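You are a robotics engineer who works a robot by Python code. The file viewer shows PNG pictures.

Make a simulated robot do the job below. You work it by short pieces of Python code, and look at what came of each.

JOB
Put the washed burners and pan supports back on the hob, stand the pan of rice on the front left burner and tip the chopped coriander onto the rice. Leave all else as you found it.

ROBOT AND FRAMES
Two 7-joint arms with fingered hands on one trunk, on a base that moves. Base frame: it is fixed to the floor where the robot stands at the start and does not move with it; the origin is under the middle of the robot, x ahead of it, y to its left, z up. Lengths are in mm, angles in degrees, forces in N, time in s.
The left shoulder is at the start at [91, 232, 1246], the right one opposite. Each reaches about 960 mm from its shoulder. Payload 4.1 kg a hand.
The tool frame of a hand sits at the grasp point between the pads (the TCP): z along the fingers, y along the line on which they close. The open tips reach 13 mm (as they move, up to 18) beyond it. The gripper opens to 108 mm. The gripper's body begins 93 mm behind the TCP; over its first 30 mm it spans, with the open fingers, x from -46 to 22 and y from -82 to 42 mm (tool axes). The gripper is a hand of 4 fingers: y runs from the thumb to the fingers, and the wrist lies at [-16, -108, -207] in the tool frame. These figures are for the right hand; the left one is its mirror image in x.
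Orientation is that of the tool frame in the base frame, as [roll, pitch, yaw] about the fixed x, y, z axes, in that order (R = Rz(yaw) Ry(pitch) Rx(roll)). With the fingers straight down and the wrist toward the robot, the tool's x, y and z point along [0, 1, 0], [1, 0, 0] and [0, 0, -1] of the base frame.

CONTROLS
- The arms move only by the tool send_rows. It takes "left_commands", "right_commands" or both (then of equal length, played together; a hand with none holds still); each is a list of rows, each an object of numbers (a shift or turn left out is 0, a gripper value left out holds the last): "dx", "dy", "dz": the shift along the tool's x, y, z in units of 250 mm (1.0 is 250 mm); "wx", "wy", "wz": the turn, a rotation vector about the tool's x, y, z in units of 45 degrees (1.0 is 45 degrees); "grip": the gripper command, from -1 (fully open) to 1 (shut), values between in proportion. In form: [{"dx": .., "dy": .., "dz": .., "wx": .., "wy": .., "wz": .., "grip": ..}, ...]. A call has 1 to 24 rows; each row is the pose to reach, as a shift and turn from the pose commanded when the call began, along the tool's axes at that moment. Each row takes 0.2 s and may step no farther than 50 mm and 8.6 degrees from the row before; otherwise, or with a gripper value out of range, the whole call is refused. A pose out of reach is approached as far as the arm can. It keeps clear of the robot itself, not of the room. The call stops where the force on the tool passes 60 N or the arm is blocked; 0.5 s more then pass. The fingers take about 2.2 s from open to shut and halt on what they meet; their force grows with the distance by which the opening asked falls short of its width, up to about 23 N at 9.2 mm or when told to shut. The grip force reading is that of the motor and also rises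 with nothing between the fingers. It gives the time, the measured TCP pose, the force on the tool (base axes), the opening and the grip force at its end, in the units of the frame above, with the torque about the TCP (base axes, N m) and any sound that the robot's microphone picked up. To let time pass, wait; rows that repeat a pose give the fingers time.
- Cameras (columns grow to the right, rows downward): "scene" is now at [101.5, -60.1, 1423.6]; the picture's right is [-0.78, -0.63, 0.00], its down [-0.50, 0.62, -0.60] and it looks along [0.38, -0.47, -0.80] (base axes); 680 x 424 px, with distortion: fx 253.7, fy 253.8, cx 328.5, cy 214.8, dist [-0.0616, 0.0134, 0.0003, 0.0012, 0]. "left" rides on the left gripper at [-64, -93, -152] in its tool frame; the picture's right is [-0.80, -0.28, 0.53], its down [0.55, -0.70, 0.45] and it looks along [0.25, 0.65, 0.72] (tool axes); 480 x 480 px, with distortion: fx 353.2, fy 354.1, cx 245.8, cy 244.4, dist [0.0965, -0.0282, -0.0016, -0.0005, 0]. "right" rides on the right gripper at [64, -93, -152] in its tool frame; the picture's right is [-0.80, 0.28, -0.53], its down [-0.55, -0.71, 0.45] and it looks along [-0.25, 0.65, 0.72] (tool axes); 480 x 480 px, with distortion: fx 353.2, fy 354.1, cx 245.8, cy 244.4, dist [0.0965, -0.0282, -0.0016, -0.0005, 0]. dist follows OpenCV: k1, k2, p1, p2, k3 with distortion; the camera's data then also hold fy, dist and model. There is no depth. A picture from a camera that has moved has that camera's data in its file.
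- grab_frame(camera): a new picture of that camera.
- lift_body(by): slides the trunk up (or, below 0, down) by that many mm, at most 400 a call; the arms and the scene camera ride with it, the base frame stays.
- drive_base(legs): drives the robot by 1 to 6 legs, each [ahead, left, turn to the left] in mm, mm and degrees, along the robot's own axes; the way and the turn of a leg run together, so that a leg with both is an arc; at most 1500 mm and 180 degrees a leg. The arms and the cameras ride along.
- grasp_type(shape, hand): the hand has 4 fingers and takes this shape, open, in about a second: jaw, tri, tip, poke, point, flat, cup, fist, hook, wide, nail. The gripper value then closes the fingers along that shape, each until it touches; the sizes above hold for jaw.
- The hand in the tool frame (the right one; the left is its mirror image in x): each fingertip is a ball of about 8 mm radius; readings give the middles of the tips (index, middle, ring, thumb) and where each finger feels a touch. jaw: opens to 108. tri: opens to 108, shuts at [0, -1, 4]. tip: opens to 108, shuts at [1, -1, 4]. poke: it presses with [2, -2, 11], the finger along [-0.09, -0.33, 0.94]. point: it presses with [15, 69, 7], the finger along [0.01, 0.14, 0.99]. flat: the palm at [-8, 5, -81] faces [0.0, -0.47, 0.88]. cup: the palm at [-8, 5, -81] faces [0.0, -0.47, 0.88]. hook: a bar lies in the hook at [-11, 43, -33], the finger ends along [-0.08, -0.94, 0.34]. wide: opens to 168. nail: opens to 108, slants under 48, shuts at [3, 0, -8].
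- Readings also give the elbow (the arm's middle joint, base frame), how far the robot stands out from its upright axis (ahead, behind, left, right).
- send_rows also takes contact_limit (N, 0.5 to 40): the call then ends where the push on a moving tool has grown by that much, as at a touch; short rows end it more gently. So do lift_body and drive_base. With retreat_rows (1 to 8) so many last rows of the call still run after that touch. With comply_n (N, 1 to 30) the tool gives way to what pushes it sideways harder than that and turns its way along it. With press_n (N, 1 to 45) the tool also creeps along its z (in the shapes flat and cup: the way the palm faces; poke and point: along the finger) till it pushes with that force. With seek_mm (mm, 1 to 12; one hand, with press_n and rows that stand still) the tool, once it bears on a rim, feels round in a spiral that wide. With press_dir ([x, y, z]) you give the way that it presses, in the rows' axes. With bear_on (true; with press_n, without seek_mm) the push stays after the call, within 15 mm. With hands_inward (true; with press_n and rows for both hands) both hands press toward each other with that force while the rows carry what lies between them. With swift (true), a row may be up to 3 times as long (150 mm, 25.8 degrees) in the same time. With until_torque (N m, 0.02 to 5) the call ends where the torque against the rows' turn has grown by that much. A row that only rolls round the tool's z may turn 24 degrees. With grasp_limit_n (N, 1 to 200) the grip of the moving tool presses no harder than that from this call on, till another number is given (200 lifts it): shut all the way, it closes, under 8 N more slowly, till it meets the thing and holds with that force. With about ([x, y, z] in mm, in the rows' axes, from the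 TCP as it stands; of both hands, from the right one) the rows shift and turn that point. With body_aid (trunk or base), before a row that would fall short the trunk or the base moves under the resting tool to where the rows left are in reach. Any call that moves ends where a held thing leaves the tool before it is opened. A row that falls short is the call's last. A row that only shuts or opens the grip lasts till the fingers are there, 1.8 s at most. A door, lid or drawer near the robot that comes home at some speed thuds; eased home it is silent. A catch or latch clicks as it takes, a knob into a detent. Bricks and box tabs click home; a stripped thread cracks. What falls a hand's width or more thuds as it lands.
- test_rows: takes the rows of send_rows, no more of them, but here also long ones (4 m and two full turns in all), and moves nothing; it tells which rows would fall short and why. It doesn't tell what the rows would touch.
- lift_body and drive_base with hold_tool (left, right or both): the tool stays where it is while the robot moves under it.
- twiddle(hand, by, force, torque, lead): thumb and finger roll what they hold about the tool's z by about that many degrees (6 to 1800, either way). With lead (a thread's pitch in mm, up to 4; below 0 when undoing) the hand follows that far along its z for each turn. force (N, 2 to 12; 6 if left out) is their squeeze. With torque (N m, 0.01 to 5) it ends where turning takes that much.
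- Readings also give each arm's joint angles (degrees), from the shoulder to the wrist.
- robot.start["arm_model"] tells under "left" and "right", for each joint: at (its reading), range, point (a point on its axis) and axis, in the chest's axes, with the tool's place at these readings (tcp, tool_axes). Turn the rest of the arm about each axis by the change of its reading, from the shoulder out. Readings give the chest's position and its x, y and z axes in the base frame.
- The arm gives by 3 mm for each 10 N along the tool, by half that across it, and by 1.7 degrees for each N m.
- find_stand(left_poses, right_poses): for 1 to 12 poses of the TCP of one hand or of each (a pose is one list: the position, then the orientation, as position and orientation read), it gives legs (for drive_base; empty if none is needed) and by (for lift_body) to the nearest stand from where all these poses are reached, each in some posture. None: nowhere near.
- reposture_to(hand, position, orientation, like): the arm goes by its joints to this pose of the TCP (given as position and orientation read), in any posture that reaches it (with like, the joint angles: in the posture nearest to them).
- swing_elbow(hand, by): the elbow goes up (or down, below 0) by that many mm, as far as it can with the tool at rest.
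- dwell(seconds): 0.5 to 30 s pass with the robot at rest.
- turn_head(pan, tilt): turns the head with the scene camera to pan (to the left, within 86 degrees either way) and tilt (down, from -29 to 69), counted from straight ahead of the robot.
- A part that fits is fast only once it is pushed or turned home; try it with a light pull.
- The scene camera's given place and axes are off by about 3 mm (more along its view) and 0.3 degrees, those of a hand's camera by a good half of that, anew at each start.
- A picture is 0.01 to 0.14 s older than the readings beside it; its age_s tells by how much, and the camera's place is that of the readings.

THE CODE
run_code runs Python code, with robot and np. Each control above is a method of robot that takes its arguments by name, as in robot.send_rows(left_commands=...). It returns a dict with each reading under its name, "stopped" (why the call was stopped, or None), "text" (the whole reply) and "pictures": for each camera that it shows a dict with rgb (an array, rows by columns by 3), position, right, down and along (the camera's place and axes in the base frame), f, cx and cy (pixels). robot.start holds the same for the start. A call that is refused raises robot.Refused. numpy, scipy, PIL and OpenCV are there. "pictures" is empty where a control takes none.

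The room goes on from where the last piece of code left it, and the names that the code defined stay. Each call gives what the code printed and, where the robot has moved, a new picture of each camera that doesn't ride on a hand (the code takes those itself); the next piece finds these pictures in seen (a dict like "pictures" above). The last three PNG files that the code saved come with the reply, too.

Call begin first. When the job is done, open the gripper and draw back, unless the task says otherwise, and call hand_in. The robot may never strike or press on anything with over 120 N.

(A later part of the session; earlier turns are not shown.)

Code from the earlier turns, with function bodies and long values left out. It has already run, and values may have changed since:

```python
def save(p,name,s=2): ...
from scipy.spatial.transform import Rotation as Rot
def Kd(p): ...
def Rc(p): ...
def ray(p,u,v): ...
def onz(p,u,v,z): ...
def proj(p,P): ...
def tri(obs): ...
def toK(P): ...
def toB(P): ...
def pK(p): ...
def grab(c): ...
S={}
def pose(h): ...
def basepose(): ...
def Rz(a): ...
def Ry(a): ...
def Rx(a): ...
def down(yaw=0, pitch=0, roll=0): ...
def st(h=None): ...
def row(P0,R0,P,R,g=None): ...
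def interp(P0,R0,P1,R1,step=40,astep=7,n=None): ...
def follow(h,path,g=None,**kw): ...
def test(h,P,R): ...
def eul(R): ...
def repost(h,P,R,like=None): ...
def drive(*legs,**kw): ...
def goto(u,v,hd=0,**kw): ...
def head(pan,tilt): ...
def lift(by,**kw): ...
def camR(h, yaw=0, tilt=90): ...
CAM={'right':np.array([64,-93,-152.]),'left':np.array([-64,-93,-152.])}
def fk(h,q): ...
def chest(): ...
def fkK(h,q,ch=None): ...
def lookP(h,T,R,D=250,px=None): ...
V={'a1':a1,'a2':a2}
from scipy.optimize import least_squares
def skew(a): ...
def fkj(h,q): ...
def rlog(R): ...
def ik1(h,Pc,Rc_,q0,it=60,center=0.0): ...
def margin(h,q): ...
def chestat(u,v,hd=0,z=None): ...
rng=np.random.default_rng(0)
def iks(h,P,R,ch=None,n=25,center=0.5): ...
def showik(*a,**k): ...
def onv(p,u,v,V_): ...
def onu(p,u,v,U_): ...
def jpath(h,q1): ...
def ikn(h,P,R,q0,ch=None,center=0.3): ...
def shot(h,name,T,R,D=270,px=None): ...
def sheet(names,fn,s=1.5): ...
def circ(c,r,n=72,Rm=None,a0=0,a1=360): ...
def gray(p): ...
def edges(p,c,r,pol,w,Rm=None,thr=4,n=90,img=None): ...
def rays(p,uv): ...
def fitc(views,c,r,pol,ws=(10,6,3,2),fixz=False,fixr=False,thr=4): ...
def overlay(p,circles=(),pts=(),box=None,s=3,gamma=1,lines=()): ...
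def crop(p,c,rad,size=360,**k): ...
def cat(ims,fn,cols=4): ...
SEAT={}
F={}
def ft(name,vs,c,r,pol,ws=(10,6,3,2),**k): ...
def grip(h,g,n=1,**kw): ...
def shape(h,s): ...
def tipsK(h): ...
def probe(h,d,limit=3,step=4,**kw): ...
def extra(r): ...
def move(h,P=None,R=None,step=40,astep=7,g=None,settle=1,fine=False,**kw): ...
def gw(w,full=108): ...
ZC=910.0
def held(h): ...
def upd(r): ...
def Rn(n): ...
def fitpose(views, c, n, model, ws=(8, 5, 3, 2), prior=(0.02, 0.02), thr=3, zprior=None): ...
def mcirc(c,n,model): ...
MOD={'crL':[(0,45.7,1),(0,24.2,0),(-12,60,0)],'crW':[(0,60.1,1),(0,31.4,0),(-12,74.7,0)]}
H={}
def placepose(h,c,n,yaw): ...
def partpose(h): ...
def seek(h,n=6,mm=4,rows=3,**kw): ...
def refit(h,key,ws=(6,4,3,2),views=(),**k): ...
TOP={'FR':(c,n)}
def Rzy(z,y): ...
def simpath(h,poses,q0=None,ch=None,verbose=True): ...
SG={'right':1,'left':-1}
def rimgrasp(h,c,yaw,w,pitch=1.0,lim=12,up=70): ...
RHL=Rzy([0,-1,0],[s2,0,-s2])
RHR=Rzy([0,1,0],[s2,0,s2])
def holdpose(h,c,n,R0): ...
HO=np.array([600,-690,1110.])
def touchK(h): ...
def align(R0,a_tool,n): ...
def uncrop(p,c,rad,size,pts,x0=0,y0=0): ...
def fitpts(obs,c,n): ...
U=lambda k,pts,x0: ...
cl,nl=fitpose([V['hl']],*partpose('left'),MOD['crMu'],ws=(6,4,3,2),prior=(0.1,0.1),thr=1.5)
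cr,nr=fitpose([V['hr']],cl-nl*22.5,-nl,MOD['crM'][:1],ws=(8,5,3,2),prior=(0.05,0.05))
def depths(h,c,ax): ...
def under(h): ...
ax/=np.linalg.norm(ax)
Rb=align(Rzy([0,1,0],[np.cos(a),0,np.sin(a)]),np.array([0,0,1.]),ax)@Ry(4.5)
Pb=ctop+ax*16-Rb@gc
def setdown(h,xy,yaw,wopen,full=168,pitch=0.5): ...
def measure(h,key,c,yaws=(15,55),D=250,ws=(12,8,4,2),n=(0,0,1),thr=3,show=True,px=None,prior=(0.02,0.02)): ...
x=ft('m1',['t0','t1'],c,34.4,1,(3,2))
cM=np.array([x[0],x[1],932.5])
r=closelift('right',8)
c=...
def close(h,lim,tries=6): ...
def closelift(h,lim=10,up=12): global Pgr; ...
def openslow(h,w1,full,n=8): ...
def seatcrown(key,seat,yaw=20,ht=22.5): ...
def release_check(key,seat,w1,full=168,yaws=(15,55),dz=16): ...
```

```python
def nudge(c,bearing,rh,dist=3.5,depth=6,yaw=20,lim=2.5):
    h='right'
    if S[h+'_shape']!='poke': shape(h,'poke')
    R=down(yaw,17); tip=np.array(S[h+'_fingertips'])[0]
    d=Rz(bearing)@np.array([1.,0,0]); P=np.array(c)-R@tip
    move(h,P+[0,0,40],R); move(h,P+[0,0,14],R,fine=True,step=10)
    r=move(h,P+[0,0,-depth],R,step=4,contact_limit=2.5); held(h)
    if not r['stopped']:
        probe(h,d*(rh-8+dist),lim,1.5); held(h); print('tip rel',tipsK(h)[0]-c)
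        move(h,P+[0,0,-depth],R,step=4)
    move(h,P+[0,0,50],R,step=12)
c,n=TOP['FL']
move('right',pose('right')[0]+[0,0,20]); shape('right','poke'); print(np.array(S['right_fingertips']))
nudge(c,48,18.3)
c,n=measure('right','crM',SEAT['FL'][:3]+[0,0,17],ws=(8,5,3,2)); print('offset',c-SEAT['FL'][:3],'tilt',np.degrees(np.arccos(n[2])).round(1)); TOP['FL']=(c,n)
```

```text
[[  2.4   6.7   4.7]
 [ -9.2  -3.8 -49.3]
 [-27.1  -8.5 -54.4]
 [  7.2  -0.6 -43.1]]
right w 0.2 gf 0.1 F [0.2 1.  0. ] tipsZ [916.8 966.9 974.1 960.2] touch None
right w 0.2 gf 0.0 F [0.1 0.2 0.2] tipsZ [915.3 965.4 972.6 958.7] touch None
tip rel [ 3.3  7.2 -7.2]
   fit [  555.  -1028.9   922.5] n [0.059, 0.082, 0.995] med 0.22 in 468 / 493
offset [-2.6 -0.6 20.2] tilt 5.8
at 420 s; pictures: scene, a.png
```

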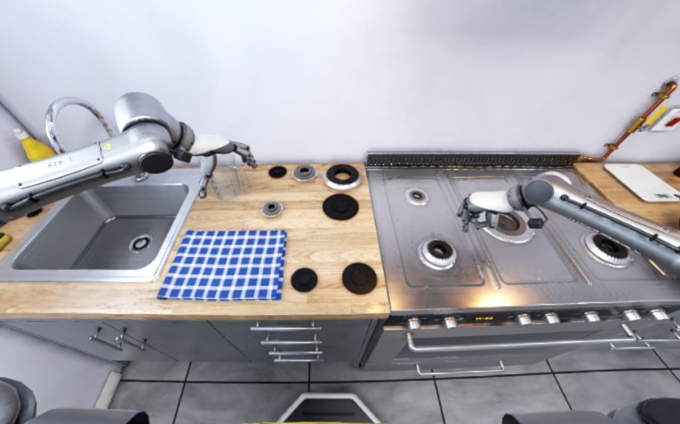

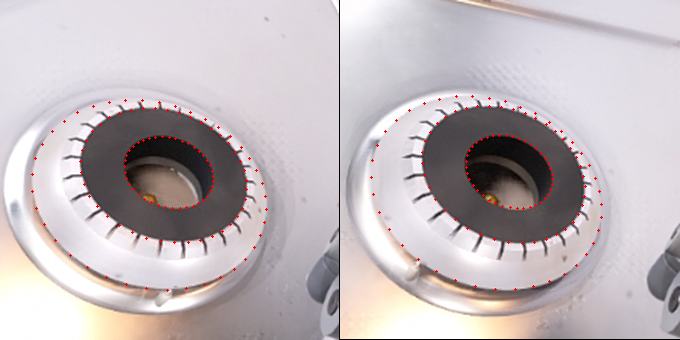

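```python
print(np.array(S['right_fingertips']))
nudge(c,48,18.3,dist=7)
c,n=measure('right','crM',SEAT['FL'][:3]+[0,0,17],ws=(8,5,3,2)); print('offset',c-SEAT['FL'][:3],'tilt',np.degrees(np.arccos(n[2])).round(1)); TOP['FL']=(c,n)
```

```text
[[  2.1   0.7   3. ]
 [ -9.5  -4.3 -50.9]
 [-26.9  -6.7 -59.2]
 [  6.6  -2.9 -43.4]]
right w 0.2 gf 0.1 F [ 0.8  0.2 -0.3] tipsZ [915.5 965.5 972.7 958.7] touch None
   STOPPED: stopped in row 12 (right hand): the force on the tool changed by as much as was asked; the commanded pose now 
right w 0.2 gf 0.1 F [-0.7 -2.1 -0.4] tipsZ [916.2 966.  973.2 960.1] touch [[7.0, 4.2, 2.5], None, None, None]
tip rel [ 7.1 10.4 -6.3]
   fit [  558.3 -1027.3   917.5] n [-0.025, -0.027, 0.999] med 0.35 in 446 / 511
offset [ 0.7  1.  15.2] tilt 2.1
at 434 s; pictures: scene, a.png
```

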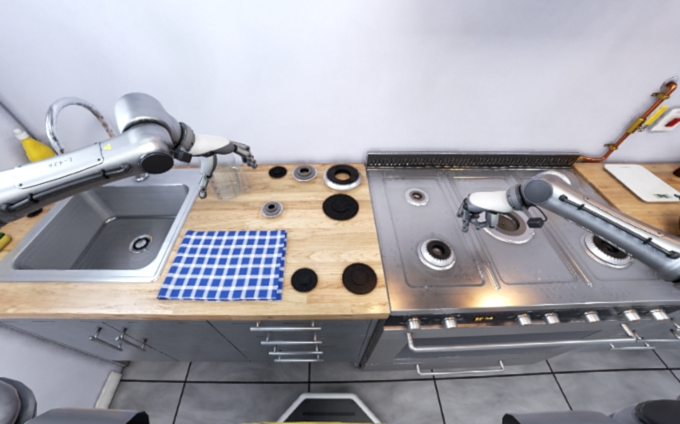

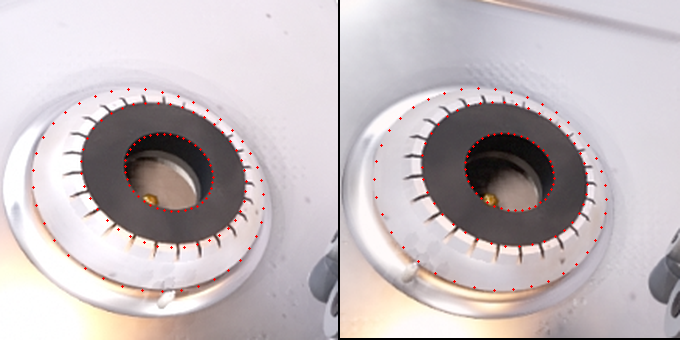

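```python
c,n=fitpose([V['t0'],V['t1']],c,[0,0,1],MOD['crM'][:2],ws=(3,2)); TOP['FL']=(c,n); print(c-SEAT['FL'][:3])
move('right',[590,-950,1090],down(25)); shape('right','wide')
goto(15,-720,0); lift(1300-S['chest position'][2])
cM1=np.array([908.1,-603.6,933])
vs=[shot('left','t0',cM1,down(-55,8),270)]; st('left')
c,n=fitpose(vs,cM1,[0,0,1],MOD['crMu'],ws=(6,4,3,2),thr=1.5,zprior=5,prior=(0.02,3)); print(c-cM1)
print('wall foot',onz(V['p5'],150,180,910),onz(V['p5'],230,265,910))
overlay(vs[0],circles=mcirc(c,n,MOD['crMu']),s=1.2,lines=[[[968,-450,910],[973,-800,910]]]).save('a.png')
showik('left',[908,-603,925],down(-50,1))
```

```text
fit [  558.5 -1027.1   917.3] n [-0.024, -0.022, 0.999] med 0.39 in 320 / 353
[ 0.8  1.2 15. ]
   > left hand out of reach, approached as far as the arm can : row 7 (row 7: the arm is stretched; short by 4.0 mm and 0.0 degrees)
   off by [-37.6   4.9  13.6] 3.0
left P [ 891.5 -508.1 1014.2] z [0.07, -0.1, -0.99] y [0.61, -0.78, 0.12] F [-0.1  1.   0. ] w 134.5 gf 0.0 q [76, 26, -45, 25, 96, -60, -52] elb [481, -421, 1259]
   fit [ 910.9 -604.3  933.9] n [-0.006, 0.008, 1.0] med 0.21 in 329 / 345
[ 2.8 -0.7  0.9]
wall foot [ 926.5 -718.5  910. ] [ 936.  -831.3  910. ]
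  none
at 441 s; pictures: scene, a.png
```

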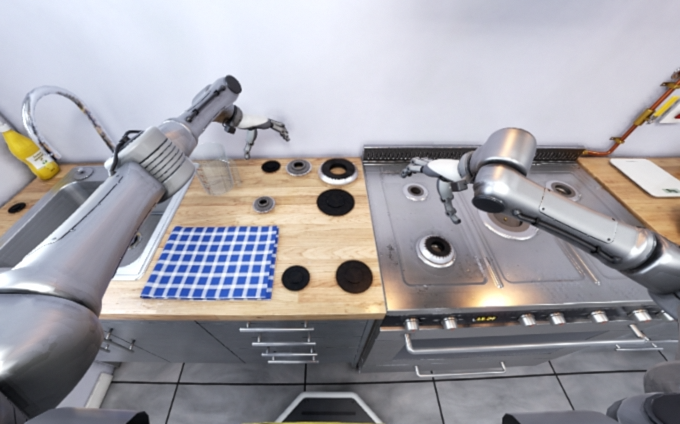

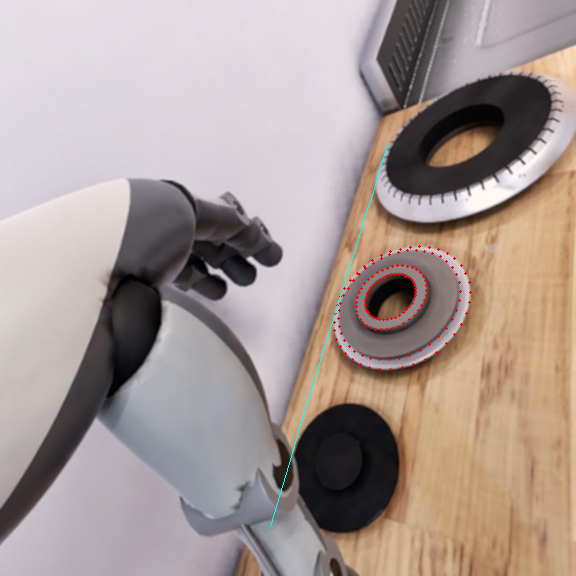

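```python
print('wall foot',onz(V['t0'],383/1.2,115/1.2,910),onz(V['t0'],275/1.2,450/1.2,910),onz(V['t0'],335/1.2,270/1.2,910))
cM1=np.array([909.5,-604,933])
def wallu(v): return 983+(-600-v)*0.019
def handpts(h):
    s=SG[h]; tp=np.array(S[h+'_fingertips'])
    A=[t+np.array([dx,dy,0]) for t in tp for dx in(-9,9) for dy in(-9,9)]+[t+[0,0,8] for t in tp]
    A+=[np.array([t[0]+dx,t[1]+16*np.sign(t[1]),-35]) for t in tp for dx in(-10,10)]
    A+=[np.array([x*s,y,z]) for x in(-51,25) for y,z in((50,-75),(42,-100),(-82,-110),(-10,-140))]
    A+=[CAM[h]+np.array(d)*22 for d in [(1,0,0),(-1,0,0),(0,1,0),(0,-1,0),(0,0,1)]]
    A+=[np.array([-16*s,-108,-207])+np.array(d)*60 for d in [(1,0,0),(-1,0,0),(0,1,0),(0,-1,0),(0,0,1),(0,0,-1)]]
    return np.array(A)
_follow=follow
def follow(h,path,g=None,**kw):
    A=handpts(h)
    for P,R in path:
        X=P+A@R.T; m=(wallu(X[:,1])-X[:,0]).min()
        if m<4: raise RuntimeError(f'wall margin {m:.0f} at {P}')
    return _follow(h,path,g,**kw)
_follow(  'left',interp(*pose('left'),np.array([800,-540,1030.]),down(-30,10)))
shape('left','poke'); goto(40,-720,0); upd(robot.dwell(seconds=0.5))
def dragbore(h,c,to,rh,yaw,depth=8):
    R=down(yaw,17); tip=np.array(S[h+'_fingertips'])[0]; c=np.array(c,float); P=c-R@tip
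    move(h,P+[0,0,40],R); move(h,P+[0,0,14],R,fine=True,step=10)
    r=move(h,P+[0,0,-depth],R,step=4,contact_limit=2.5); held(h)
    if not r['stopped']:
        d=np.array([to[0]-c[0],to[1]-c[1],0]); d*=1+(rh-7.5)/np.linalg.norm(d)
        move(h,P+[0,0,-depth]+d,R,step=8,contact_limit=6); held(h)
        move(h,pose(h)[0]-d/np.linalg.norm(d)*6,R,settle=0)
    move(h,pose(h)[0]+[0,0,60],R,step=15)
dragbore('left',cM1,(780,-610),18,-20)
shape('left','wide'); grip('left',gw(112,168),2)
cM1,n=measure('left','crMu',[780,-610,932.5],(-50,-15),260,thr=1.5,ws=(10,6,3,2))
```

```text
wall foot [ 991.1 -848.4  910. ] [ 984.  -493.6  910. ] [ 984.5 -648.5  910. ]
left w 0.0 gf 0.0 F [ 0.1  0.6 -0.9] tipsZ [924.2 975.6 983.1 970.2] touch None
left w 0.0 gf 0.1 F [1.2 0.6 0.1] tipsZ [927.3 978.7 986.2 973.2] touch None
   fit [ 779.1 -609.3  932.3] n [-0.027, 0.012, 1.0] med 0.26 in 638 / 717
at 467 s; pictures: scene, a.png
```

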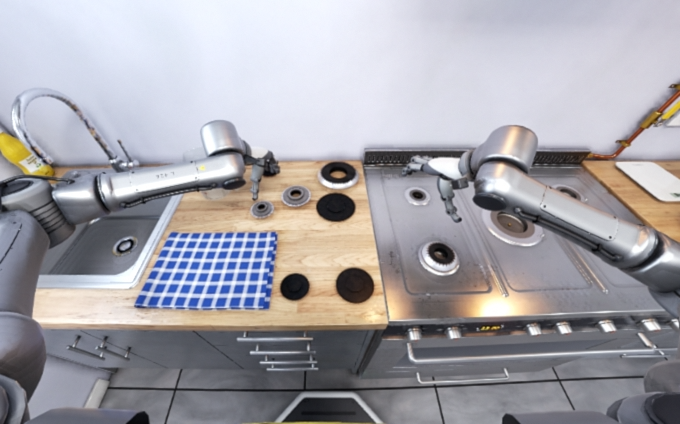

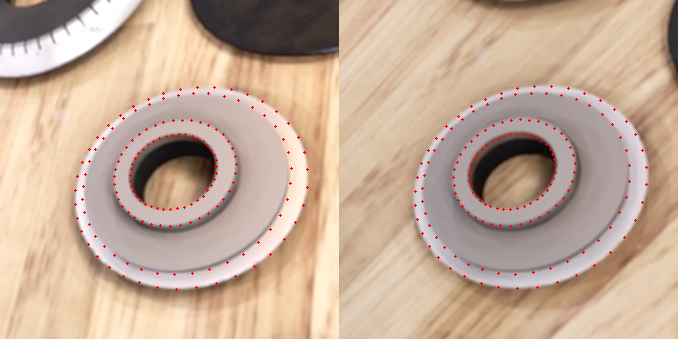

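```python
def present(key_u,key,ht,w,hu=600,Hl=None):
    global HO,cl,nl,cr,nr
    b=basepose(); HO=np.array([b[0]+hu,b[1]+10,1110.])
    move('right',[HO[0]-10,HO[1]-210,1110],RHR)
    move('left',[HO[0]+40,HO[1]+90,1090],step=30)
    P,R=holdpose('left',HO,[0,1,0],RHL); move('left',P,R,astep=6,fine=True); held('left'); print(under('left'))
    grip('right',gw(w,168 if S['right_shape']=='wide' else 108),2)
    move('right',HO+[0,-85,0]+RHR@[8,0,0],RHR,fine=True)
    look2(key_u,key,ht)
def look2(key_u,key,ht,ncirc=1):
    global cl,nl,cr,nr
    V['hr']=grab('right'); V['hl']=grab('left')
    cl,nl=fitpose([V['hl']],*partpose('left'),MOD[key_u],ws=(6,4,3,2),prior=(0.1,0.1),thr=1.5)
    cr,nr=fitpose([V['hr']],cl-nl*ht,-nl,MOD[key][:ncirc],ws=(8,5,3,2),prior=(0.05,0.05))
    print('top by left',cl-nl*ht,'left touches',touchK('left'))
    rad=MOD[key][-1][1]*1.6
    cat([crop(V['hl'],cl,rad,400,circles=mcirc(cl,nl,MOD[key_u]),gamma=0.7),crop(V['hr'],cr,rad,400,circles=mcirc(cr,nr,MOD[key]),gamma=0.7)],'a.png')
rimgrasp('left',cM1,-25,112)
move('left',pose('left')[0]+[0,0,1.0],settle=0)
r=closelift('left',12)
if not r['stopped']:
    P,R=Pgr; H['left']=(R.T@(cM1-P),R.T@np.array([0,0,1.]))
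    move('left',P+[-20,0,110],R,step=20); lift(1340-S['chest position'][2]); goto(0,-700,0)
    refit('left','crMu',thr=1.5)
    present('crMu','crM',22.5,112)
```

```text
STOPPED: stopped in row 10 (left hand): the force on the tool changed by as much as was asked; the commanded pose now l
left w 113.4 gf 0.0 F [-0.   0.2  1. ] tipsZ [922.3 920.6 923.5 918.7] touch [None, [13.7, 67.1, 11.4], None, None]
radii [66.6 65.5 67.7 62. ]
left w 91.3 gf 11.6 F [-0.7  0.9  2. ] tipsZ [920.2 920.  921.9 918.9] touch [[-6.7, 47.7, 1.7], [12.2, 51.8, 4.7], [25.7, 44.9, -0.3], [5.4, -46.7, -1.4]]
left w 91.3 gf 11.6 F [ 0.5  0.2 -1.1] tipsZ [930.7 930.4 932.9 930.1] touch [[-7.4, 47.2, 1.7], [9.9, 48.7, 0.4], [25.5, 45.4, -1.0], [5.3, -47.2, -1.4]]
[3.1, 3.3, 0.7, 4.2]
   fit [ 713.6 -592.7 1088.7] n [-0.029, -0.026, 0.999] med 0.23 in 156 / 163
left w 90.9 gf 12.1 F [ 0.4  0.1 -0.7] tipsZ [1085.1 1072.2 1061.5 1147.2] touch [[-7.8, 48.1, 0.5], [9.0, 49.3, -1.0], [24.9, 46.0, -4.1], [4.9, -46.5, -0.7]]
[4.3, 5.3, 5.5, 4.0]
   fit [ 594.6 -691.9 1109.9] n [0.07, 0.992, 0.103] med 0.29 in 150 / 163
   fit [ 587.2 -725.9 1109.2] n [0.042, -0.999, -0.014] med 0.22 in 70 / 79
top by left [ 593.  -714.2 1107.6] left touches [array([ 637.9, -702. , 1086. ]), array([ 628.1, -701.7, 1072.5]), array([ 613.1, -700.4, 1066.1]), array([ 561.7, -703.8, 1144.1])]
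at 496 s; pictures: scene, a.png
```

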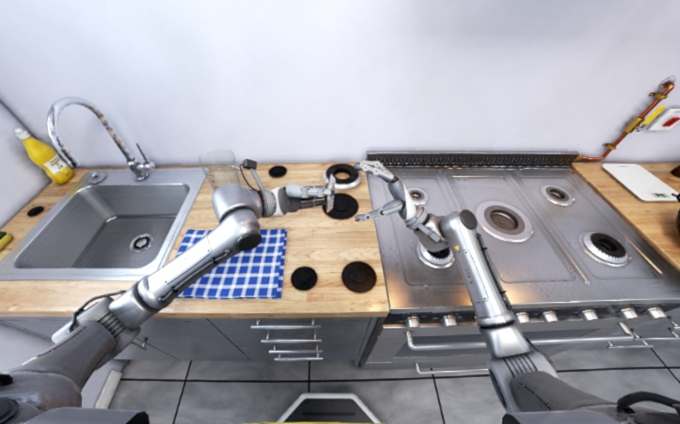

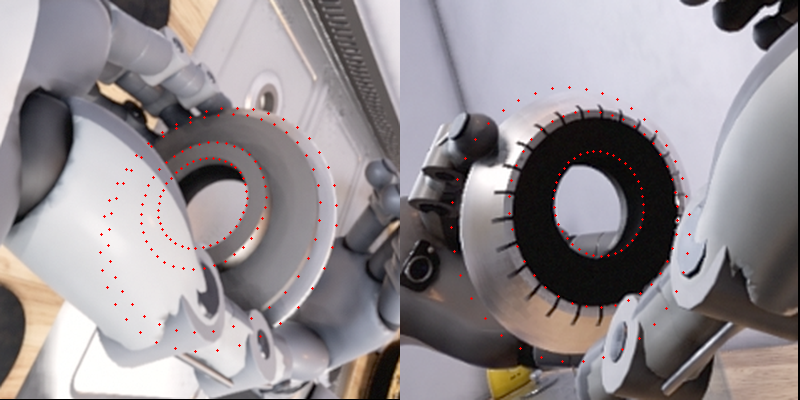

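```python
def fitjoint(vm,c,n,ws=(8,5,3,2),prior=(0.03,0.03),thr=2):
    R0=Rn(n); c0=np.array(c,float); x=np.zeros(5)
    def pr(x): R=R0@Rot.from_rotvec([x[3],x[4],0],degrees=True).as_matrix(); return c0+R0@x[:3],R
    for w in ws:
        c,R=pr(x); E=[]
        for p,model in vm:
            for dz,r,pol in model:
                e=edges(p,c+R[:,2]*dz,r,pol,w,Rm=R,thr=thr)
                if len(e)>3: E.append((p['position'],rays(p,e),dz,r))
        def res(x):
            c,R=pr(x); nn=R[:,2]; o=[]
            for oo,d,dz,r in E:
                cc=c+nn*dz; X=oo+d*(((cc-oo)@nn)/(d@nn))[:,None]; o.append(np.linalg.norm(X-cc,axis=1)-r)
            return np.r_[np.concatenate(o),x[:3]*prior[0],x[3:]*prior[1]]
        x=least_squares(res,x,loss='cauchy',f_scale=0.25*w).x
    c,R=pr(x); e=np.abs(res(x)[:-5]); return c,R[:,2],float(np.exp(-(e/0.8)**2).sum()),len(e)
def multifit(vm,c,n,N=10,sp=3,sa=5,**k):
    o=[]
    for i in range(N):
        cc=np.array(c)+(rng.normal(0,sp,3) if i else 0); nn=np.array(n)+(rng.normal(0,np.radians(sa),3) if i else 0)
        try: o.append(fitjoint(vm,cc,nn/np.linalg.norm(nn),**k))
        except Exception as e: pass
    o.sort(key=lambda t:-t[2]); 
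    for t in o[:2]: print('   mfit',t[0],np.round(t[1],3).tolist(),round(t[2]),t[3])
    return o[0][:2]
def flipmod(m,ht): return [(-ht-dz,r,p) for dz,r,p in m]
def look2(key_u,key,ht):
    global cr,nr
    V['hr']=grab('right'); V['hl']=grab('left'); cl,nl=partpose('left'); mu=flipmod(MOD[key_u],ht)
    cr,nr=multifit([(V['hl'],mu),(V['hr'],MOD[key])],cl-nl*ht,-nl)
    T=np.array([t for t in touchK('left') if t is not None])-cr; print('left touch depth',T@-nr,'radius',np.linalg.norm(T-np.outer(T@nr,nr),axis=1))
    rad=MOD[key][-1][1]*1.6
    cat([crop(V['hl'],cr,rad,400,circles=mcirc(cr,nr,mu),gamma=0.7),crop(V['hr'],cr,rad,400,circles=mcirc(cr,nr,MOD[key]),gamma=0.7)],'a.png')
look2('crMu','crM',22.5)
```

```text
mfit [ 593.1 -714.2 1108.2] [-0.07, -0.994, -0.082] 297 377
   mfit [ 593.1 -714.2 1108.3] [-0.07, -0.995, -0.078] 296 368
left touch depth [13.5 12.  11.7 11.1] radius [49.6 50.1 47.2 47.6]
at 496 s; pictures: a.png
```

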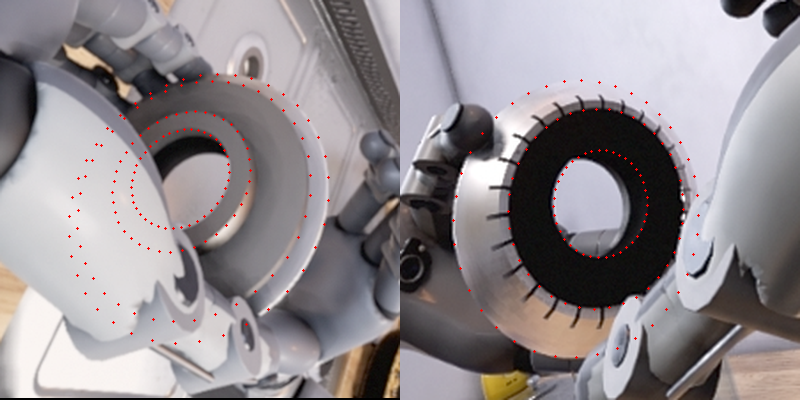

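```python
def takeover(dia,depth=16.3,lim=9,full=168,tilt=4.5,gx=-7.5):
    global ax,Rb,Pb
    ax=-nr; Rb=align(RHR,np.array([0,0,1.]),ax)@Ry(tilt); gc=np.array([gx,-1.0,3.5]); Pb=cr+ax*depth-Rb@gc
    move('right',Pb-ax*35,Rb,step=15,fine=True)
    move('right',Pb,Rb,step=5,contact_limit=2.5,fine=True); held('right'); depths('right',cr,ax)
    if S['right_touch'] is not None: return False
    grip('right',gw(dia+3,full),1); depths('right',cr,ax)
    close('right',lim); held('right'); held('left'); depths('right',cr,ax); u=under('right'); print(u)
    return u
def letgo(w,full=168):
    grip('left',gw(w,full),2); held('right'); print(under('right'))
    P,R=pose('right'); H['right']=(R.T@(cr-P),R.T@nr)
    r=move('left',pose('left')[0]+ax*70,step=12,contact_limit=3); held('right')
    return r
u=takeover(97)
if u and all(x is not None and x>1 for x in u):
    r=letgo(118)
    move('left',[HO[0]+20,HO[1]+240,1130],down(-35))
    move('right',[600,-760,1020],down(25)@Ry(4.5),astep=6); held('right'); print(under('right'))
    setdown('right',(590,-740),25,116)
    c,n=measure('right','crM',[590,-740,932.5],(50,20))
```

```text
right w 112.3 gf 0.1 F [-0.3 -0.2  0.5] tipsZ [1166.1 1153.4 1139.7 1065.3] touch None
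    right depth [14.4 16.2 13.7 13.7] radius [66.2 64.3 66.  62.7]
    right depth [15.3 16.8 14.5 15.6] radius [61.  56.9 61.2 58.1]
right w 92.4 gf 8.7 F [0.4 0.1 0.3] tipsZ [1156.1 1143.7 1130.3 1070.6] touch [[6.7, 44.9, -0.3], [-9.8, 47.8, -0.6], [-24.7, 44.2, -3.2], [-5.5, -48.4, -0.5]]
left w 92.0 gf 12.2 F [-1.9 -0.4 -0.2] tipsZ [1084.4 1071.8 1060.2 1146.6] touch [[-7.2, 47.9, 1.8], [9.1, 49.9, -1.6], [25.2, 45.4, -6.3], [4.5, -46.6, -1.1]]
    right depth [16.  16.7 15.  15.1] radius [52.2 50.2 52.2 55.4]
[4.7, 4.2, 3.7, 2.6]
right w 91.0 gf 9.3 F [0.3 0.3 0.5] tipsZ [1155.  1142.7 1128.8 1070.5] touch [[5.9, 44.8, 0.3], [-9.7, 46.8, -2.5], [-25.8, 44.3, -4.3], [-6.3, -49.1, -2.1]]
[4.7, 6.4, 5.1, 4.2]
right w 90.3 gf 9.2 F [-0.  -0.1  0.1] tipsZ [1156.4 1143.8 1128.9 1070.5] touch [[7.4, 44.8, 1.1], [-9.1, 46.9, -3.8], [-25.2, 44.1, -4.7], [-5.9, -49.0, -0.8]]
right w 89.0 gf 8.7 F [ 0.7  0.1 -1.3] tipsZ [1015.8 1015.3 1018.6 1017.2] touch [[7.3, 44.6, -1.5], [-9.0, 48.4, -4.1], [-23.3, 45.4, -7.9], [-5.8, -48.4, -1.2]]
[6.6, 8.5, 7.6, 3.6]
   STOPPED: stopped in row 11 (right hand): the force on the tool changed by as much as was asked; the commanded pose now 
right w 86.2 gf 8.7 F [-0.5 -0.   1.1] tipsZ [921.  919.8 921.5 920.8] touch [[6.9, 44.5, -1.7], [-12.4, 48.4, 5.9], [-24.9, 45.0, -9.6], [-6.1, -48.6, -0.7]]
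right w 112.6 gf 0.1 F [-1.2  0.5  0.7] tipsZ [921.9 922.  924.9 922.7] touch None
   fit [ 590.8 -740.2  933. ] n [-0.002, -0.015, 1.0] med 0.18 in 480 / 504
at 531 s; pictures: scene, a.png
```

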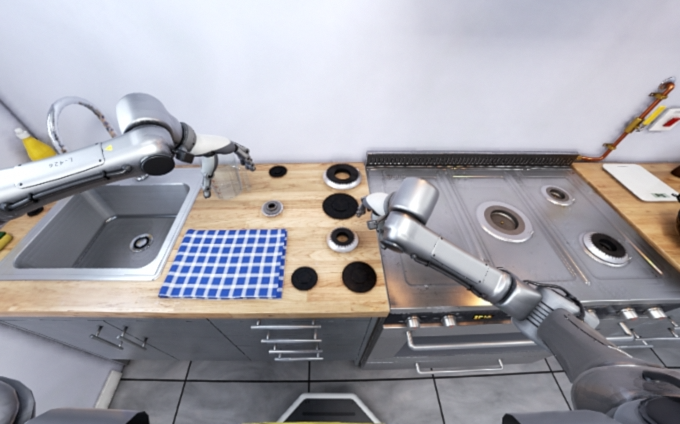

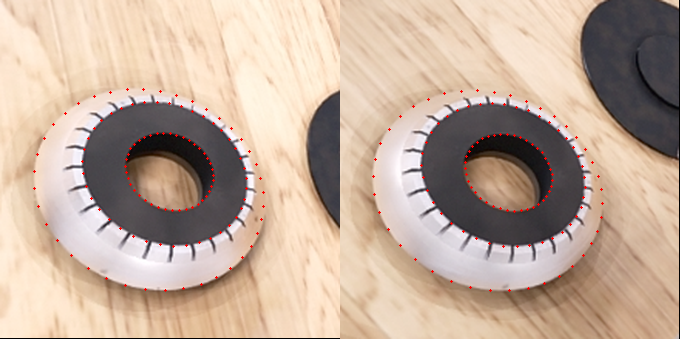

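```python
def refit(h,key,ws=(6,4,3,2),views=(),prior=(0.1,0.6),**k):
    V['g']=grab(h); c,n=fitpose([V['g'],*views],*partpose(h),MOD[key],ws=ws,prior=prior,**k); P,R=pose(h); H[h]=(R.T@(c-P),R.T@n); return c,n
def pickup(h,c,yaw,w,key,lim=8,pitch=1.5):
    rimgrasp(h,c,yaw,w,pitch=pitch)
    move(h,pose(h)[0]+[0,0,0.8],settle=0)
    r=closelift(h,lim)
    if r['stopped']: return False
    P,R=Pgr; H[h]=(R.T@(np.array(c)-P),R.T@np.array([0,0,1.]))
    move(h,P+[0,0,75],R,step=15); held(h); print(under(h)); refit(h,key); return True
if pickup('right',c,22,110,'crM'):
    goto(0,-1400,0)
    d=seatcrown('crM','BR')
    release_check('crM','BR',112)
```

```text
STOPPED: stopped in row 10 (right hand): the force on the tool changed by as much as was asked; the commanded pose now 
right w 108.8 gf 0.1 F [ 0.3 -0.   0.2] tipsZ [920.8 919.1 922.9 918.5] touch None
radii [64.  65.9 68.3 59.9]
right w 99.7 gf 8.3 F [0.8 0.1 2.5] tipsZ [919.  918.9 920.9 918.3] touch [[6.9, 48.7, 4.1], [-10.8, 52.4, 5.3], [-26.3, 46.6, 1.4], [-4.9, -50.3, 3.7]]
right w 96.5 gf 8.1 F [-0.5  0.2 -0.4] tipsZ [929.9 930.8 932.8 930.2] touch [[7.4, 49.4, 3.9], [-9.8, 51.2, 3.0], [-26.1, 47.5, 1.9], [-5.3, -45.9, -0.5]]
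[2.7, 1.2, -1.2, 3.1]
right w 95.4 gf 8.4 F [-0.3  0.2 -0.1] tipsZ [994.  993.4 995.4 992.8] touch [[6.6, 47.4, 3.1], [-9.0, 50.0, 2.3], [-25.2, 46.5, 1.4], [-4.7, -46.5, 0.0]]
[1.9, 1.9, -0.8, 2.6]
   fit [ 592.7 -739.2 1006.5] n [-0.001, -0.034, 0.999] med 0.16 in 141 / 142
seat now [  817.2 -1576.8   902.3    27.4] 0.01 90
seat 3 views [  817.6 -1577.    900.4    27.6] 0.37 241
   fit [  814.7 -1577.7   947.6] n [0.017, -0.042, 0.999] med 0.12 in 133 / 142
   STOPPED: stopped in row 8 (right hand): the force on the tool changed by as much as was asked; the commanded pose now l
right w 96.7 gf 8.2 F [0.5 1.1 0.6] tipsZ [905.9 907.3 912.9 907.6] touch [[8.3, 47.3, 2.7], [-9.7, 50.7, 2.8], [-25.4, 47.1, 2.7], [-5.1, -47.1, -1.4]]
   fit [  817.  -1578.    923.5] n [0.015, -0.017, 1.0] med 0.1 in 139 / 147
offset [-0.2 -1.2 21.2]
right w 109.4 gf 0.0 F [-1.2 -0.9  1.1] tipsZ [909.  909.  912.5 909.1] touch None
   > right hand out of reach, approached as far as the arm can : row 6 (row 6: the arm is stretched; short by 3.0 mm and 2.0 degrees)
   off by [-1.2 -1.2 -2.1] 2.3
   fit [  818.7 -1575.7   920. ] n [0.094, 0.003, 0.996] med 0.38 in 274 / 367
offset [ 1.5  1.1 17.7] tilt 5.4
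at 567 s; pictures: scene, a.png
```

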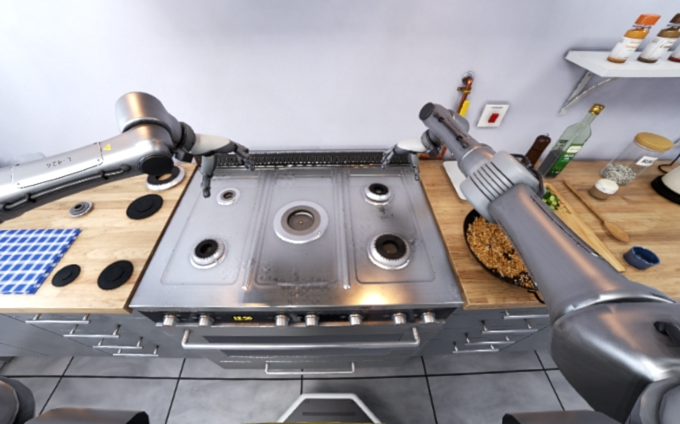

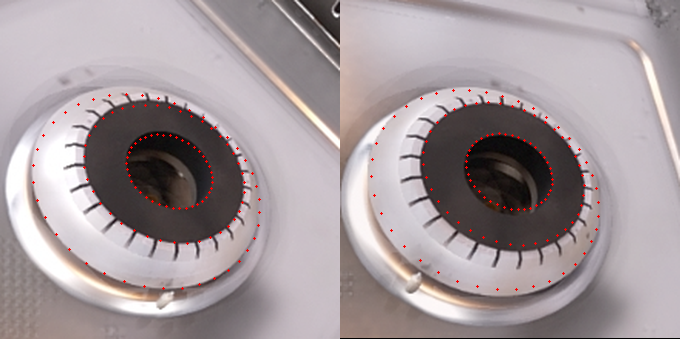

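```python
def dwell(s=0.5): 
    r=upd(robot.dwell(seconds=s)); extra(r); return r
def shot(h,name,T,R,D=270,px=None):
    P=lookP(h,T,R,D,px); move(h,P,R); dwell(); V[name]=grab(h); return V[name]
def check(key,seat,yaws=(0,40),dz=16,D=250,show=True):
    T=SEAT[seat][:3]+[0,0,dz]; vs=[shot('right','t%d'%i,T,down(y),D) for i,y in enumerate(yaws)]
    c,n=multifit([(v,MOD[key]) for v in vs],T,[0,0,1],N=6,sp=2,sa=3,thr=3,prior=(0.01,0.01))
    print('offset',c-SEAT[seat][:3],'tilt',np.degrees(np.arccos(n[2])).round(1),'bearing',np.degrees(np.arctan2(n[1],n[0])).round()); TOP[seat]=(c,n)
    if show: cat([crop(v,c,MOD[key][-1][1]*1.6,340,circles=mcirc(c,n,MOD[key]),gamma=0.7) for v in vs],'a.png')
    return c,n
c,n=check('crM','BR')
```

```text
mfit [  816.3 -1578.6   924.3] [0.097, -0.056, 0.994] 390 483
   mfit [  816.3 -1578.6   924.4] [0.098, -0.056, 0.994] 390 484
offset [-0.9 -1.8 22. ] tilt 6.4 bearing -30.0
at 572 s; pictures: scene, a.png
```

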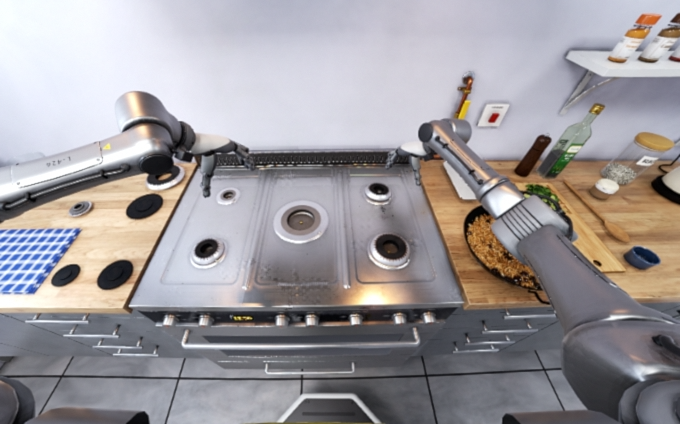

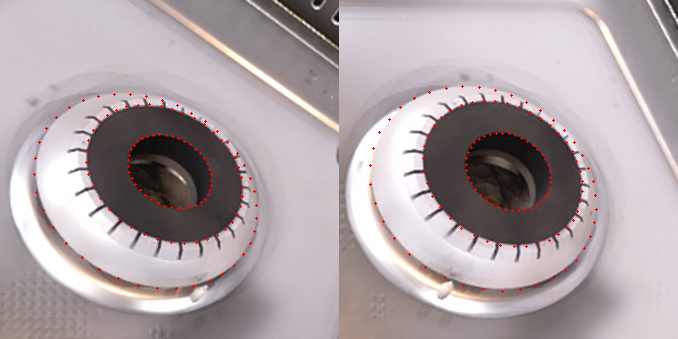

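```python
def nudge(c,bearing,rh,dist=7,depth=6,yaw=20,lim=2.5):
    h='right'
    if S[h+'_shape']!='poke': shape(h,'poke'); dwell(1)
    R=down(yaw,17); tip=np.array(S[h+'_fingertips'])[0]
    d=Rz(bearing)@np.array([1.,0,0]); P=np.array(c)-R@tip
    move(h,P+[0,0,40],R); move(h,P+[0,0,14],R,fine=True,step=10)
    r=move(h,P+[0,0,-depth],R,step=4,contact_limit=2.5)
    if not r['stopped']:
        probe(h,d*(rh-8+dist),lim,1.5); held(h); print('tip rel',tipsK(h)[0]-c)
        move(h,P+[0,0,-depth]+d*2,R,step=4)
    move(h,pose(h)[0]+[0,0,55],R,step=12)
nudge(c,-18,18.3)
c,n=check('crM','BR')
```

```text
right w 0.0 gf 0.1 F [-1.7  0.3 -0.2] tipsZ [920.1 969.9 977.1 963.9] touch [[-2.7, 3.6, 4.8], None, None, None]
tip rel [11.2 -6.  -4.3]
   mfit [  818.5 -1579.    918.3] [0.003, -0.016, 1.0] 348 497
   mfit [  818.5 -1579.    918.2] [0.003, -0.016, 1.0] 348 495
offset [ 1.3 -2.2 16. ] tilt 0.9 bearing -81.0
at 589 s; pictures: scene, a.png
```

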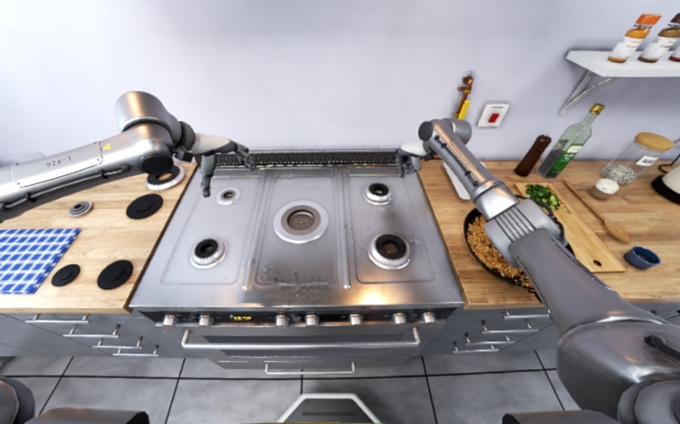

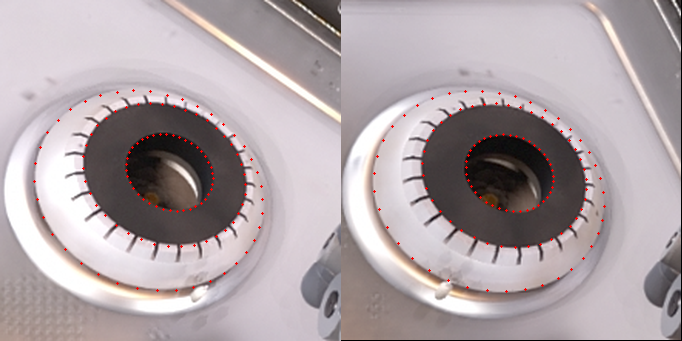

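```python
move('right',[600,-1640,1090],down(25)); shape('right','jaw')
move('left',[620,-1130,1150],down(-25))
goto(0,-600,0)
cS=np.array([718,-502.6,930.])
shot('left','t0',cS,down(-10),240); move('left',[560,-330,1130],down(-25))
shot('right','t1',cS,down(25),240); shot('right','t2',cS,down(75),240)
vs=['t1','t2']
x=ft('s1',vs,cS,12.2,1,(5,3,2)); ft('s2',vs,x[:3],17,0,(2,1.5),thr=1.5); ft('s3',vs,x[:3]-[0,0,7],32,0,(3,2),thr=1.5); ft('s4',vs,x[:3]-[0,0,10],37,0,(3,2),thr=1.5)
vs=['t0','t1','t2']
x=ft('s1',vs,cS,12.2,1,(5,3,2)); ft('s2',vs,x[:3],17,0,(2,1.5),thr=1.5); ft('s3',vs,x[:3]-[0,0,7],32,0,(3,2),thr=1.5); ft('s4',vs,x[:3]-[0,0,10],37,0,(3,2),thr=1.5)
cat([crop(V[k],cS,55,380,circles=[F[j][0] for j in['s1','s2','s3','s4']],gamma=0.8) for k in vs],'a.png')
```

```text
s1 [ 718.1 -504.6  931.1   12.5] 0.18 180
s2 [ 718.1 -504.6  930.8   16.6] 0.17 180
s3 [ 718.3 -504.4  923.    31.7] 0.28 177
s4 [ 718.2 -504.5  920.6   37.1] 0.21 180
s1 [ 718.  -504.8  931.5   12.4] 0.25 212
s2 [ 718.1 -504.7  930.9   16.6] 0.21 215
s3 [ 717.2 -506.3  926.3   31.6] 0.34 216
s4 [ 718.2 -504.6  920.7   37. ] 0.27 210
at 608 s; pictures: scene, a.png
```

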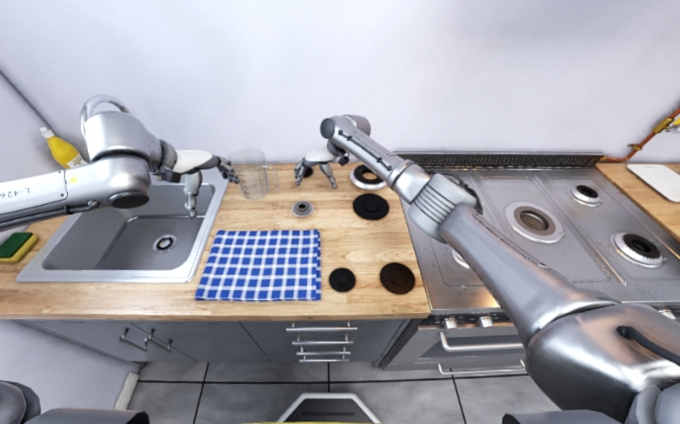

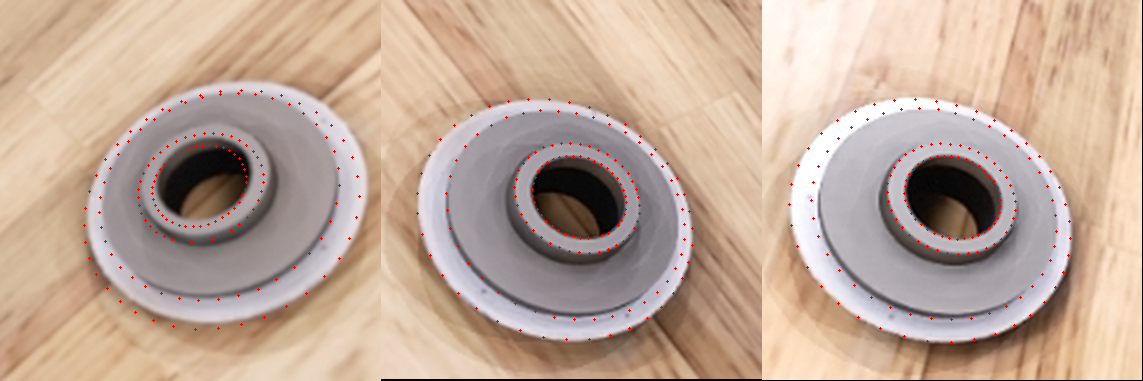

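```python
MOD['crSu']=[(0,12.4,1),(0,16.6,0),(-7.6,31.7,0),(-10.3,37.1,0)]
MOD['crS']=[(0,23.5,1),(0,12.4,0),(-10.7,37.1,0)]
FULL=lambda h:168 if S[h+'_shape']=='wide' else 108
def rimgrasp(h,c,yaw,w,pitch=1.0,shp='wide',zs=None):
    s=SG[h]
    if S[h+'_shape']!=shp: shape(h,shp)
    grip(h,gw(w,FULL(h)),3)
    tp=np.array(S[h+'_fingertips'])
    if shp in('wide','jaw'): Rg=down(yaw,pitch)@Ry(4.5*s); gc=np.array([-8.0*s,0,tp[[0,1,3],2].mean()])
    elif shp=='tri': Rg=down(yaw,pitch); gc=np.array([-2.0*s,0,tp[[0,1,3],2].mean()])
    else: Rg=down(yaw,pitch); gc=tp[[0,3]].mean(0)
    Pg=np.array([c[0],c[1],(ZC if zs is None else zs)+8])-Rg@gc
    move(h,Pg+[0,0,45],Rg); move(h,Pg+[0,0,22],Rg,fine=True)
    probe(h,[0,0,-28],2.5,3); held(h); T=tipsK(h)-[c[0],c[1],0]; print('radii',np.linalg.norm(T[:,:2],axis=1))
move('right',[600,-850,1090],down(25)); shape('right','tri')
move('left',[660,-500,1080],down(-10))
cS=np.array([718.6,-504.9,931.])
rimgrasp('left',cS,-10,90,pitch=0.5,shp='tri')
r=closelift('left',10)
if not r['stopped'] and min(x for x in under('left') if x is not None)>-0.5:
    P,R=Pgr; H['left']=(R.T@(cS-P),R.T@np.array([0,0,1.]))
    move('left',P+[-20,-20,110],R,step=20); held('left'); print(under('left')); goto(0,-700,0)
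    refit('left','crSu',thr=1.5)
    present('crSu','crS',21,92)
```

```text
STOPPED: stopped in row 10 (left hand): the force on the tool changed by as much as was asked; the commanded pose now l
left w 91.7 gf 0.1 F [0.3 0.6 0.1] tipsZ [918.5 917.6 980.3 918.7] touch [None, [14.9, 54.4, 12.8], None, None]
radii [54.1 55.4 27.4 51.7]
left w 60.2 gf 10.3 F [-0.7  0.5  0.1] tipsZ [917.6 918.1 984.4 917.8] touch [[-7.2, 39.1, -11.0], [6.1, 30.7, -0.7], None, [2.5, -34.0, 1.1]]
left w 56.4 gf 10.2 F [ 0.2 -0.6 -0.5] tipsZ [ 929.8  931.4 1004.7  930.2] touch [[-8.9, 39.1, -10.3], [7.2, 29.3, 0.9], None, [3.3, -34.0, -0.2]]
[14.5, 1.7, None, 3.4]
left w 56.0 gf 9.8 F [-0.7 -0.5  0. ] tipsZ [1029.7 1031.3 1104.6 1030.1] touch [[-10.0, 38.4, -10.6], [6.5, 28.6, 1.5], None, [2.6, -33.1, 0.0]]
[14.8, 1.1, None, 3.2]
   fit [ 697.6 -628.9 1043.5] n [0.053, 0.136, 0.989] med 0.43 in 132 / 158
left w 56.2 gf 10.2 F [-0.3 -0.4 -0.8] tipsZ [1088.9 1078.2 1101.8 1132.1] touch [[-10.4, 39.5, -11.4], [7.0, 28.3, 1.4], None, [3.0, -33.2, -0.7]]
[15.6, 2.8, None, 3.9]
   mfit [ 601.1 -709.4 1106.7] [0.124, -0.977, -0.176] 190 283
   mfit [ 600.5 -712.3 1105.5] [-0.074, -0.995, 0.06] 185 295
left touch depth [11.2  3.2 15.4] radius [38.8 27.5 35. ]
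at 643 s; pictures: scene, a.png
```

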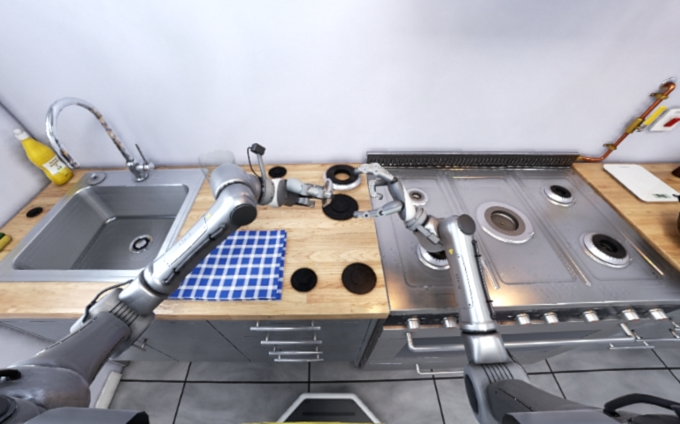

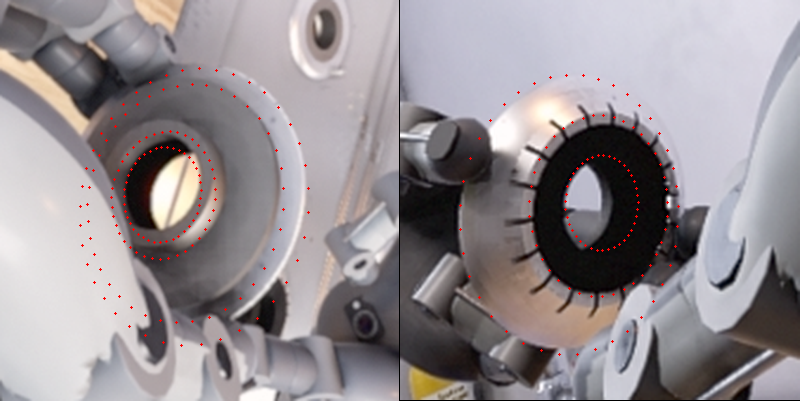

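```python
MOD['crS']=[(0,22.6,1),(0,12.4,0),(-10.7,37.1,0)]
c_=cr.copy(); U=lambda k,pts,x0:uncrop(V[k],c_,37.1*1.6,400,pts,x0)
obs=[(V['hl'],U('hl',[(125,195),(135,165),(160,148),(185,152),(200,175),(197,205),(175,228),(145,228)],0),-21,12.4),
(V['hl'],U('hl',[(305,190),(298,135),(265,85),(210,64),(290,255),(255,305),(100,112)],0),-10.7,37.1),
(V['hr'],U('hr',[(533,205),(543,165),(570,135),(610,124),(650,140),(668,190),(660,245),(630,282),(590,292),(550,265)],400),0,22.6),
(V['hr'],U('hr',[(460,215),(470,275),(505,325),(560,350),(610,340),(500,120),(580,80),(650,105)],400),-10.7,37.1)]
c1,n1=fitpts(obs,cr,nr)
mu=flipmod(MOD['crSu'],21)
cr,nr=multifit([(V['hl'],mu),(V['hr'],MOD['crS'])],c1,n1,N=8,sp=1,sa=3,ws=(4,3,2))
T=np.array([t for t in touchK('left') if t is not None])-cr; print('left touch depth',T@-nr,'radius',np.linalg.norm(T-np.outer(T@nr,nr),axis=1))
cat([crop(V['hl'],cr,60,400,circles=mcirc(cr,nr,mu),gamma=0.7),crop(V['hr'],cr,60,400,circles=mcirc(cr,nr,MOD['crS']),gamma=0.7)],'a.png')
```

```text
pts fit [ 602.5 -707.5 1105.9] [0.076, -0.971, -0.226] 0.77
   mfit [ 602.7 -705.7 1105.7] [0.08, -0.969, -0.233] 276 384
   mfit [ 602.7 -705.7 1105.7] [0.079, -0.969, -0.233] 275 386
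left touch depth [ 8.3 -0.9 12.1] radius [36.1 25.1 37.6]
at 643 s; pictures: a.png
```

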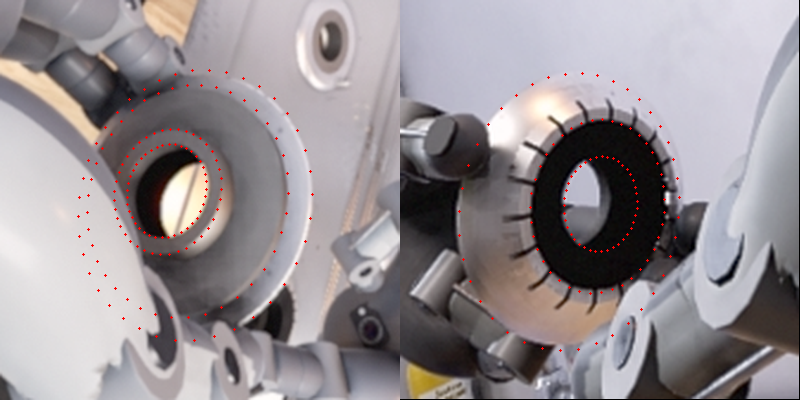

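```python
def square(key_u,key,ht):
    P,R=pose('left'); H['left']=(R.T@(cr-nr*ht-P),R.T@(-nr))
    P,R=holdpose('left',HO,[0,1,0],R); move('left',P,R,astep=4,fine=True); dwell(); look2(key_u,key,ht)
square('crSu','crS',21); held('left')
u=takeover(74,depth=14.5,lim=7,full=108,tilt=0,gx=-2)
V['hr']=grab('right'); V['hl']=grab('left'); sheet(['hl','hr'],'b.png',1.0)
```

```text
mfit [ 596.7 -712.8 1111.8] [-0.02, -0.998, 0.054] 311 424
   mfit [ 596.7 -712.6 1111.8] [-0.018, -0.998, 0.053] 310 422
left touch depth [11.6  1.5 11.3] radius [37.3 26.9 36.4]
left w 55.7 gf 9.7 F [-0.2  0.2 -0.6] tipsZ [1094.7 1083.6 1088.6 1136.2] touch [[-10.2, 38.4, -11.7], [7.4, 28.7, 0.6], None, [3.1, -33.3, -1.5]]
right w 91.6 gf 0.0 F [-0.8 -1.1 -0.5] tipsZ [1156.8 1141.9 1090.6 1070.8] touch None
    right depth [ 13.2  13.4 -51.2  11.9] radius [54.9 53.  26.6 53.6]
    right depth [ 13.2  13.1 -51.3  12. ] radius [47.6 46.2 26.6 46.5]
right w 52.1 gf 7.1 F [0.9 0.3 0.6] tipsZ [1140.7 1129.4 1090.4 1087.5] touch [None, [-9.9, 27.3, 0.3], None, [-1.1, -27.2, 9.2]]
left w 52.4 gf 10.1 F [-1.2  1.1 -0.5] tipsZ [1096.  1085.2 1088.5 1133.5] touch [[-10.7, 39.9, -21.0], None, [26.2, 18.6, -31.6], [2.7, -30.6, -2.3]]
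    right depth [ 12.3  12.1 -54.8  10.8] radius [33.4 35.1 27.4 32. ]
[None, 2.7, None, -7.2]
at 653 s; pictures: scene, a.png, b.png
```

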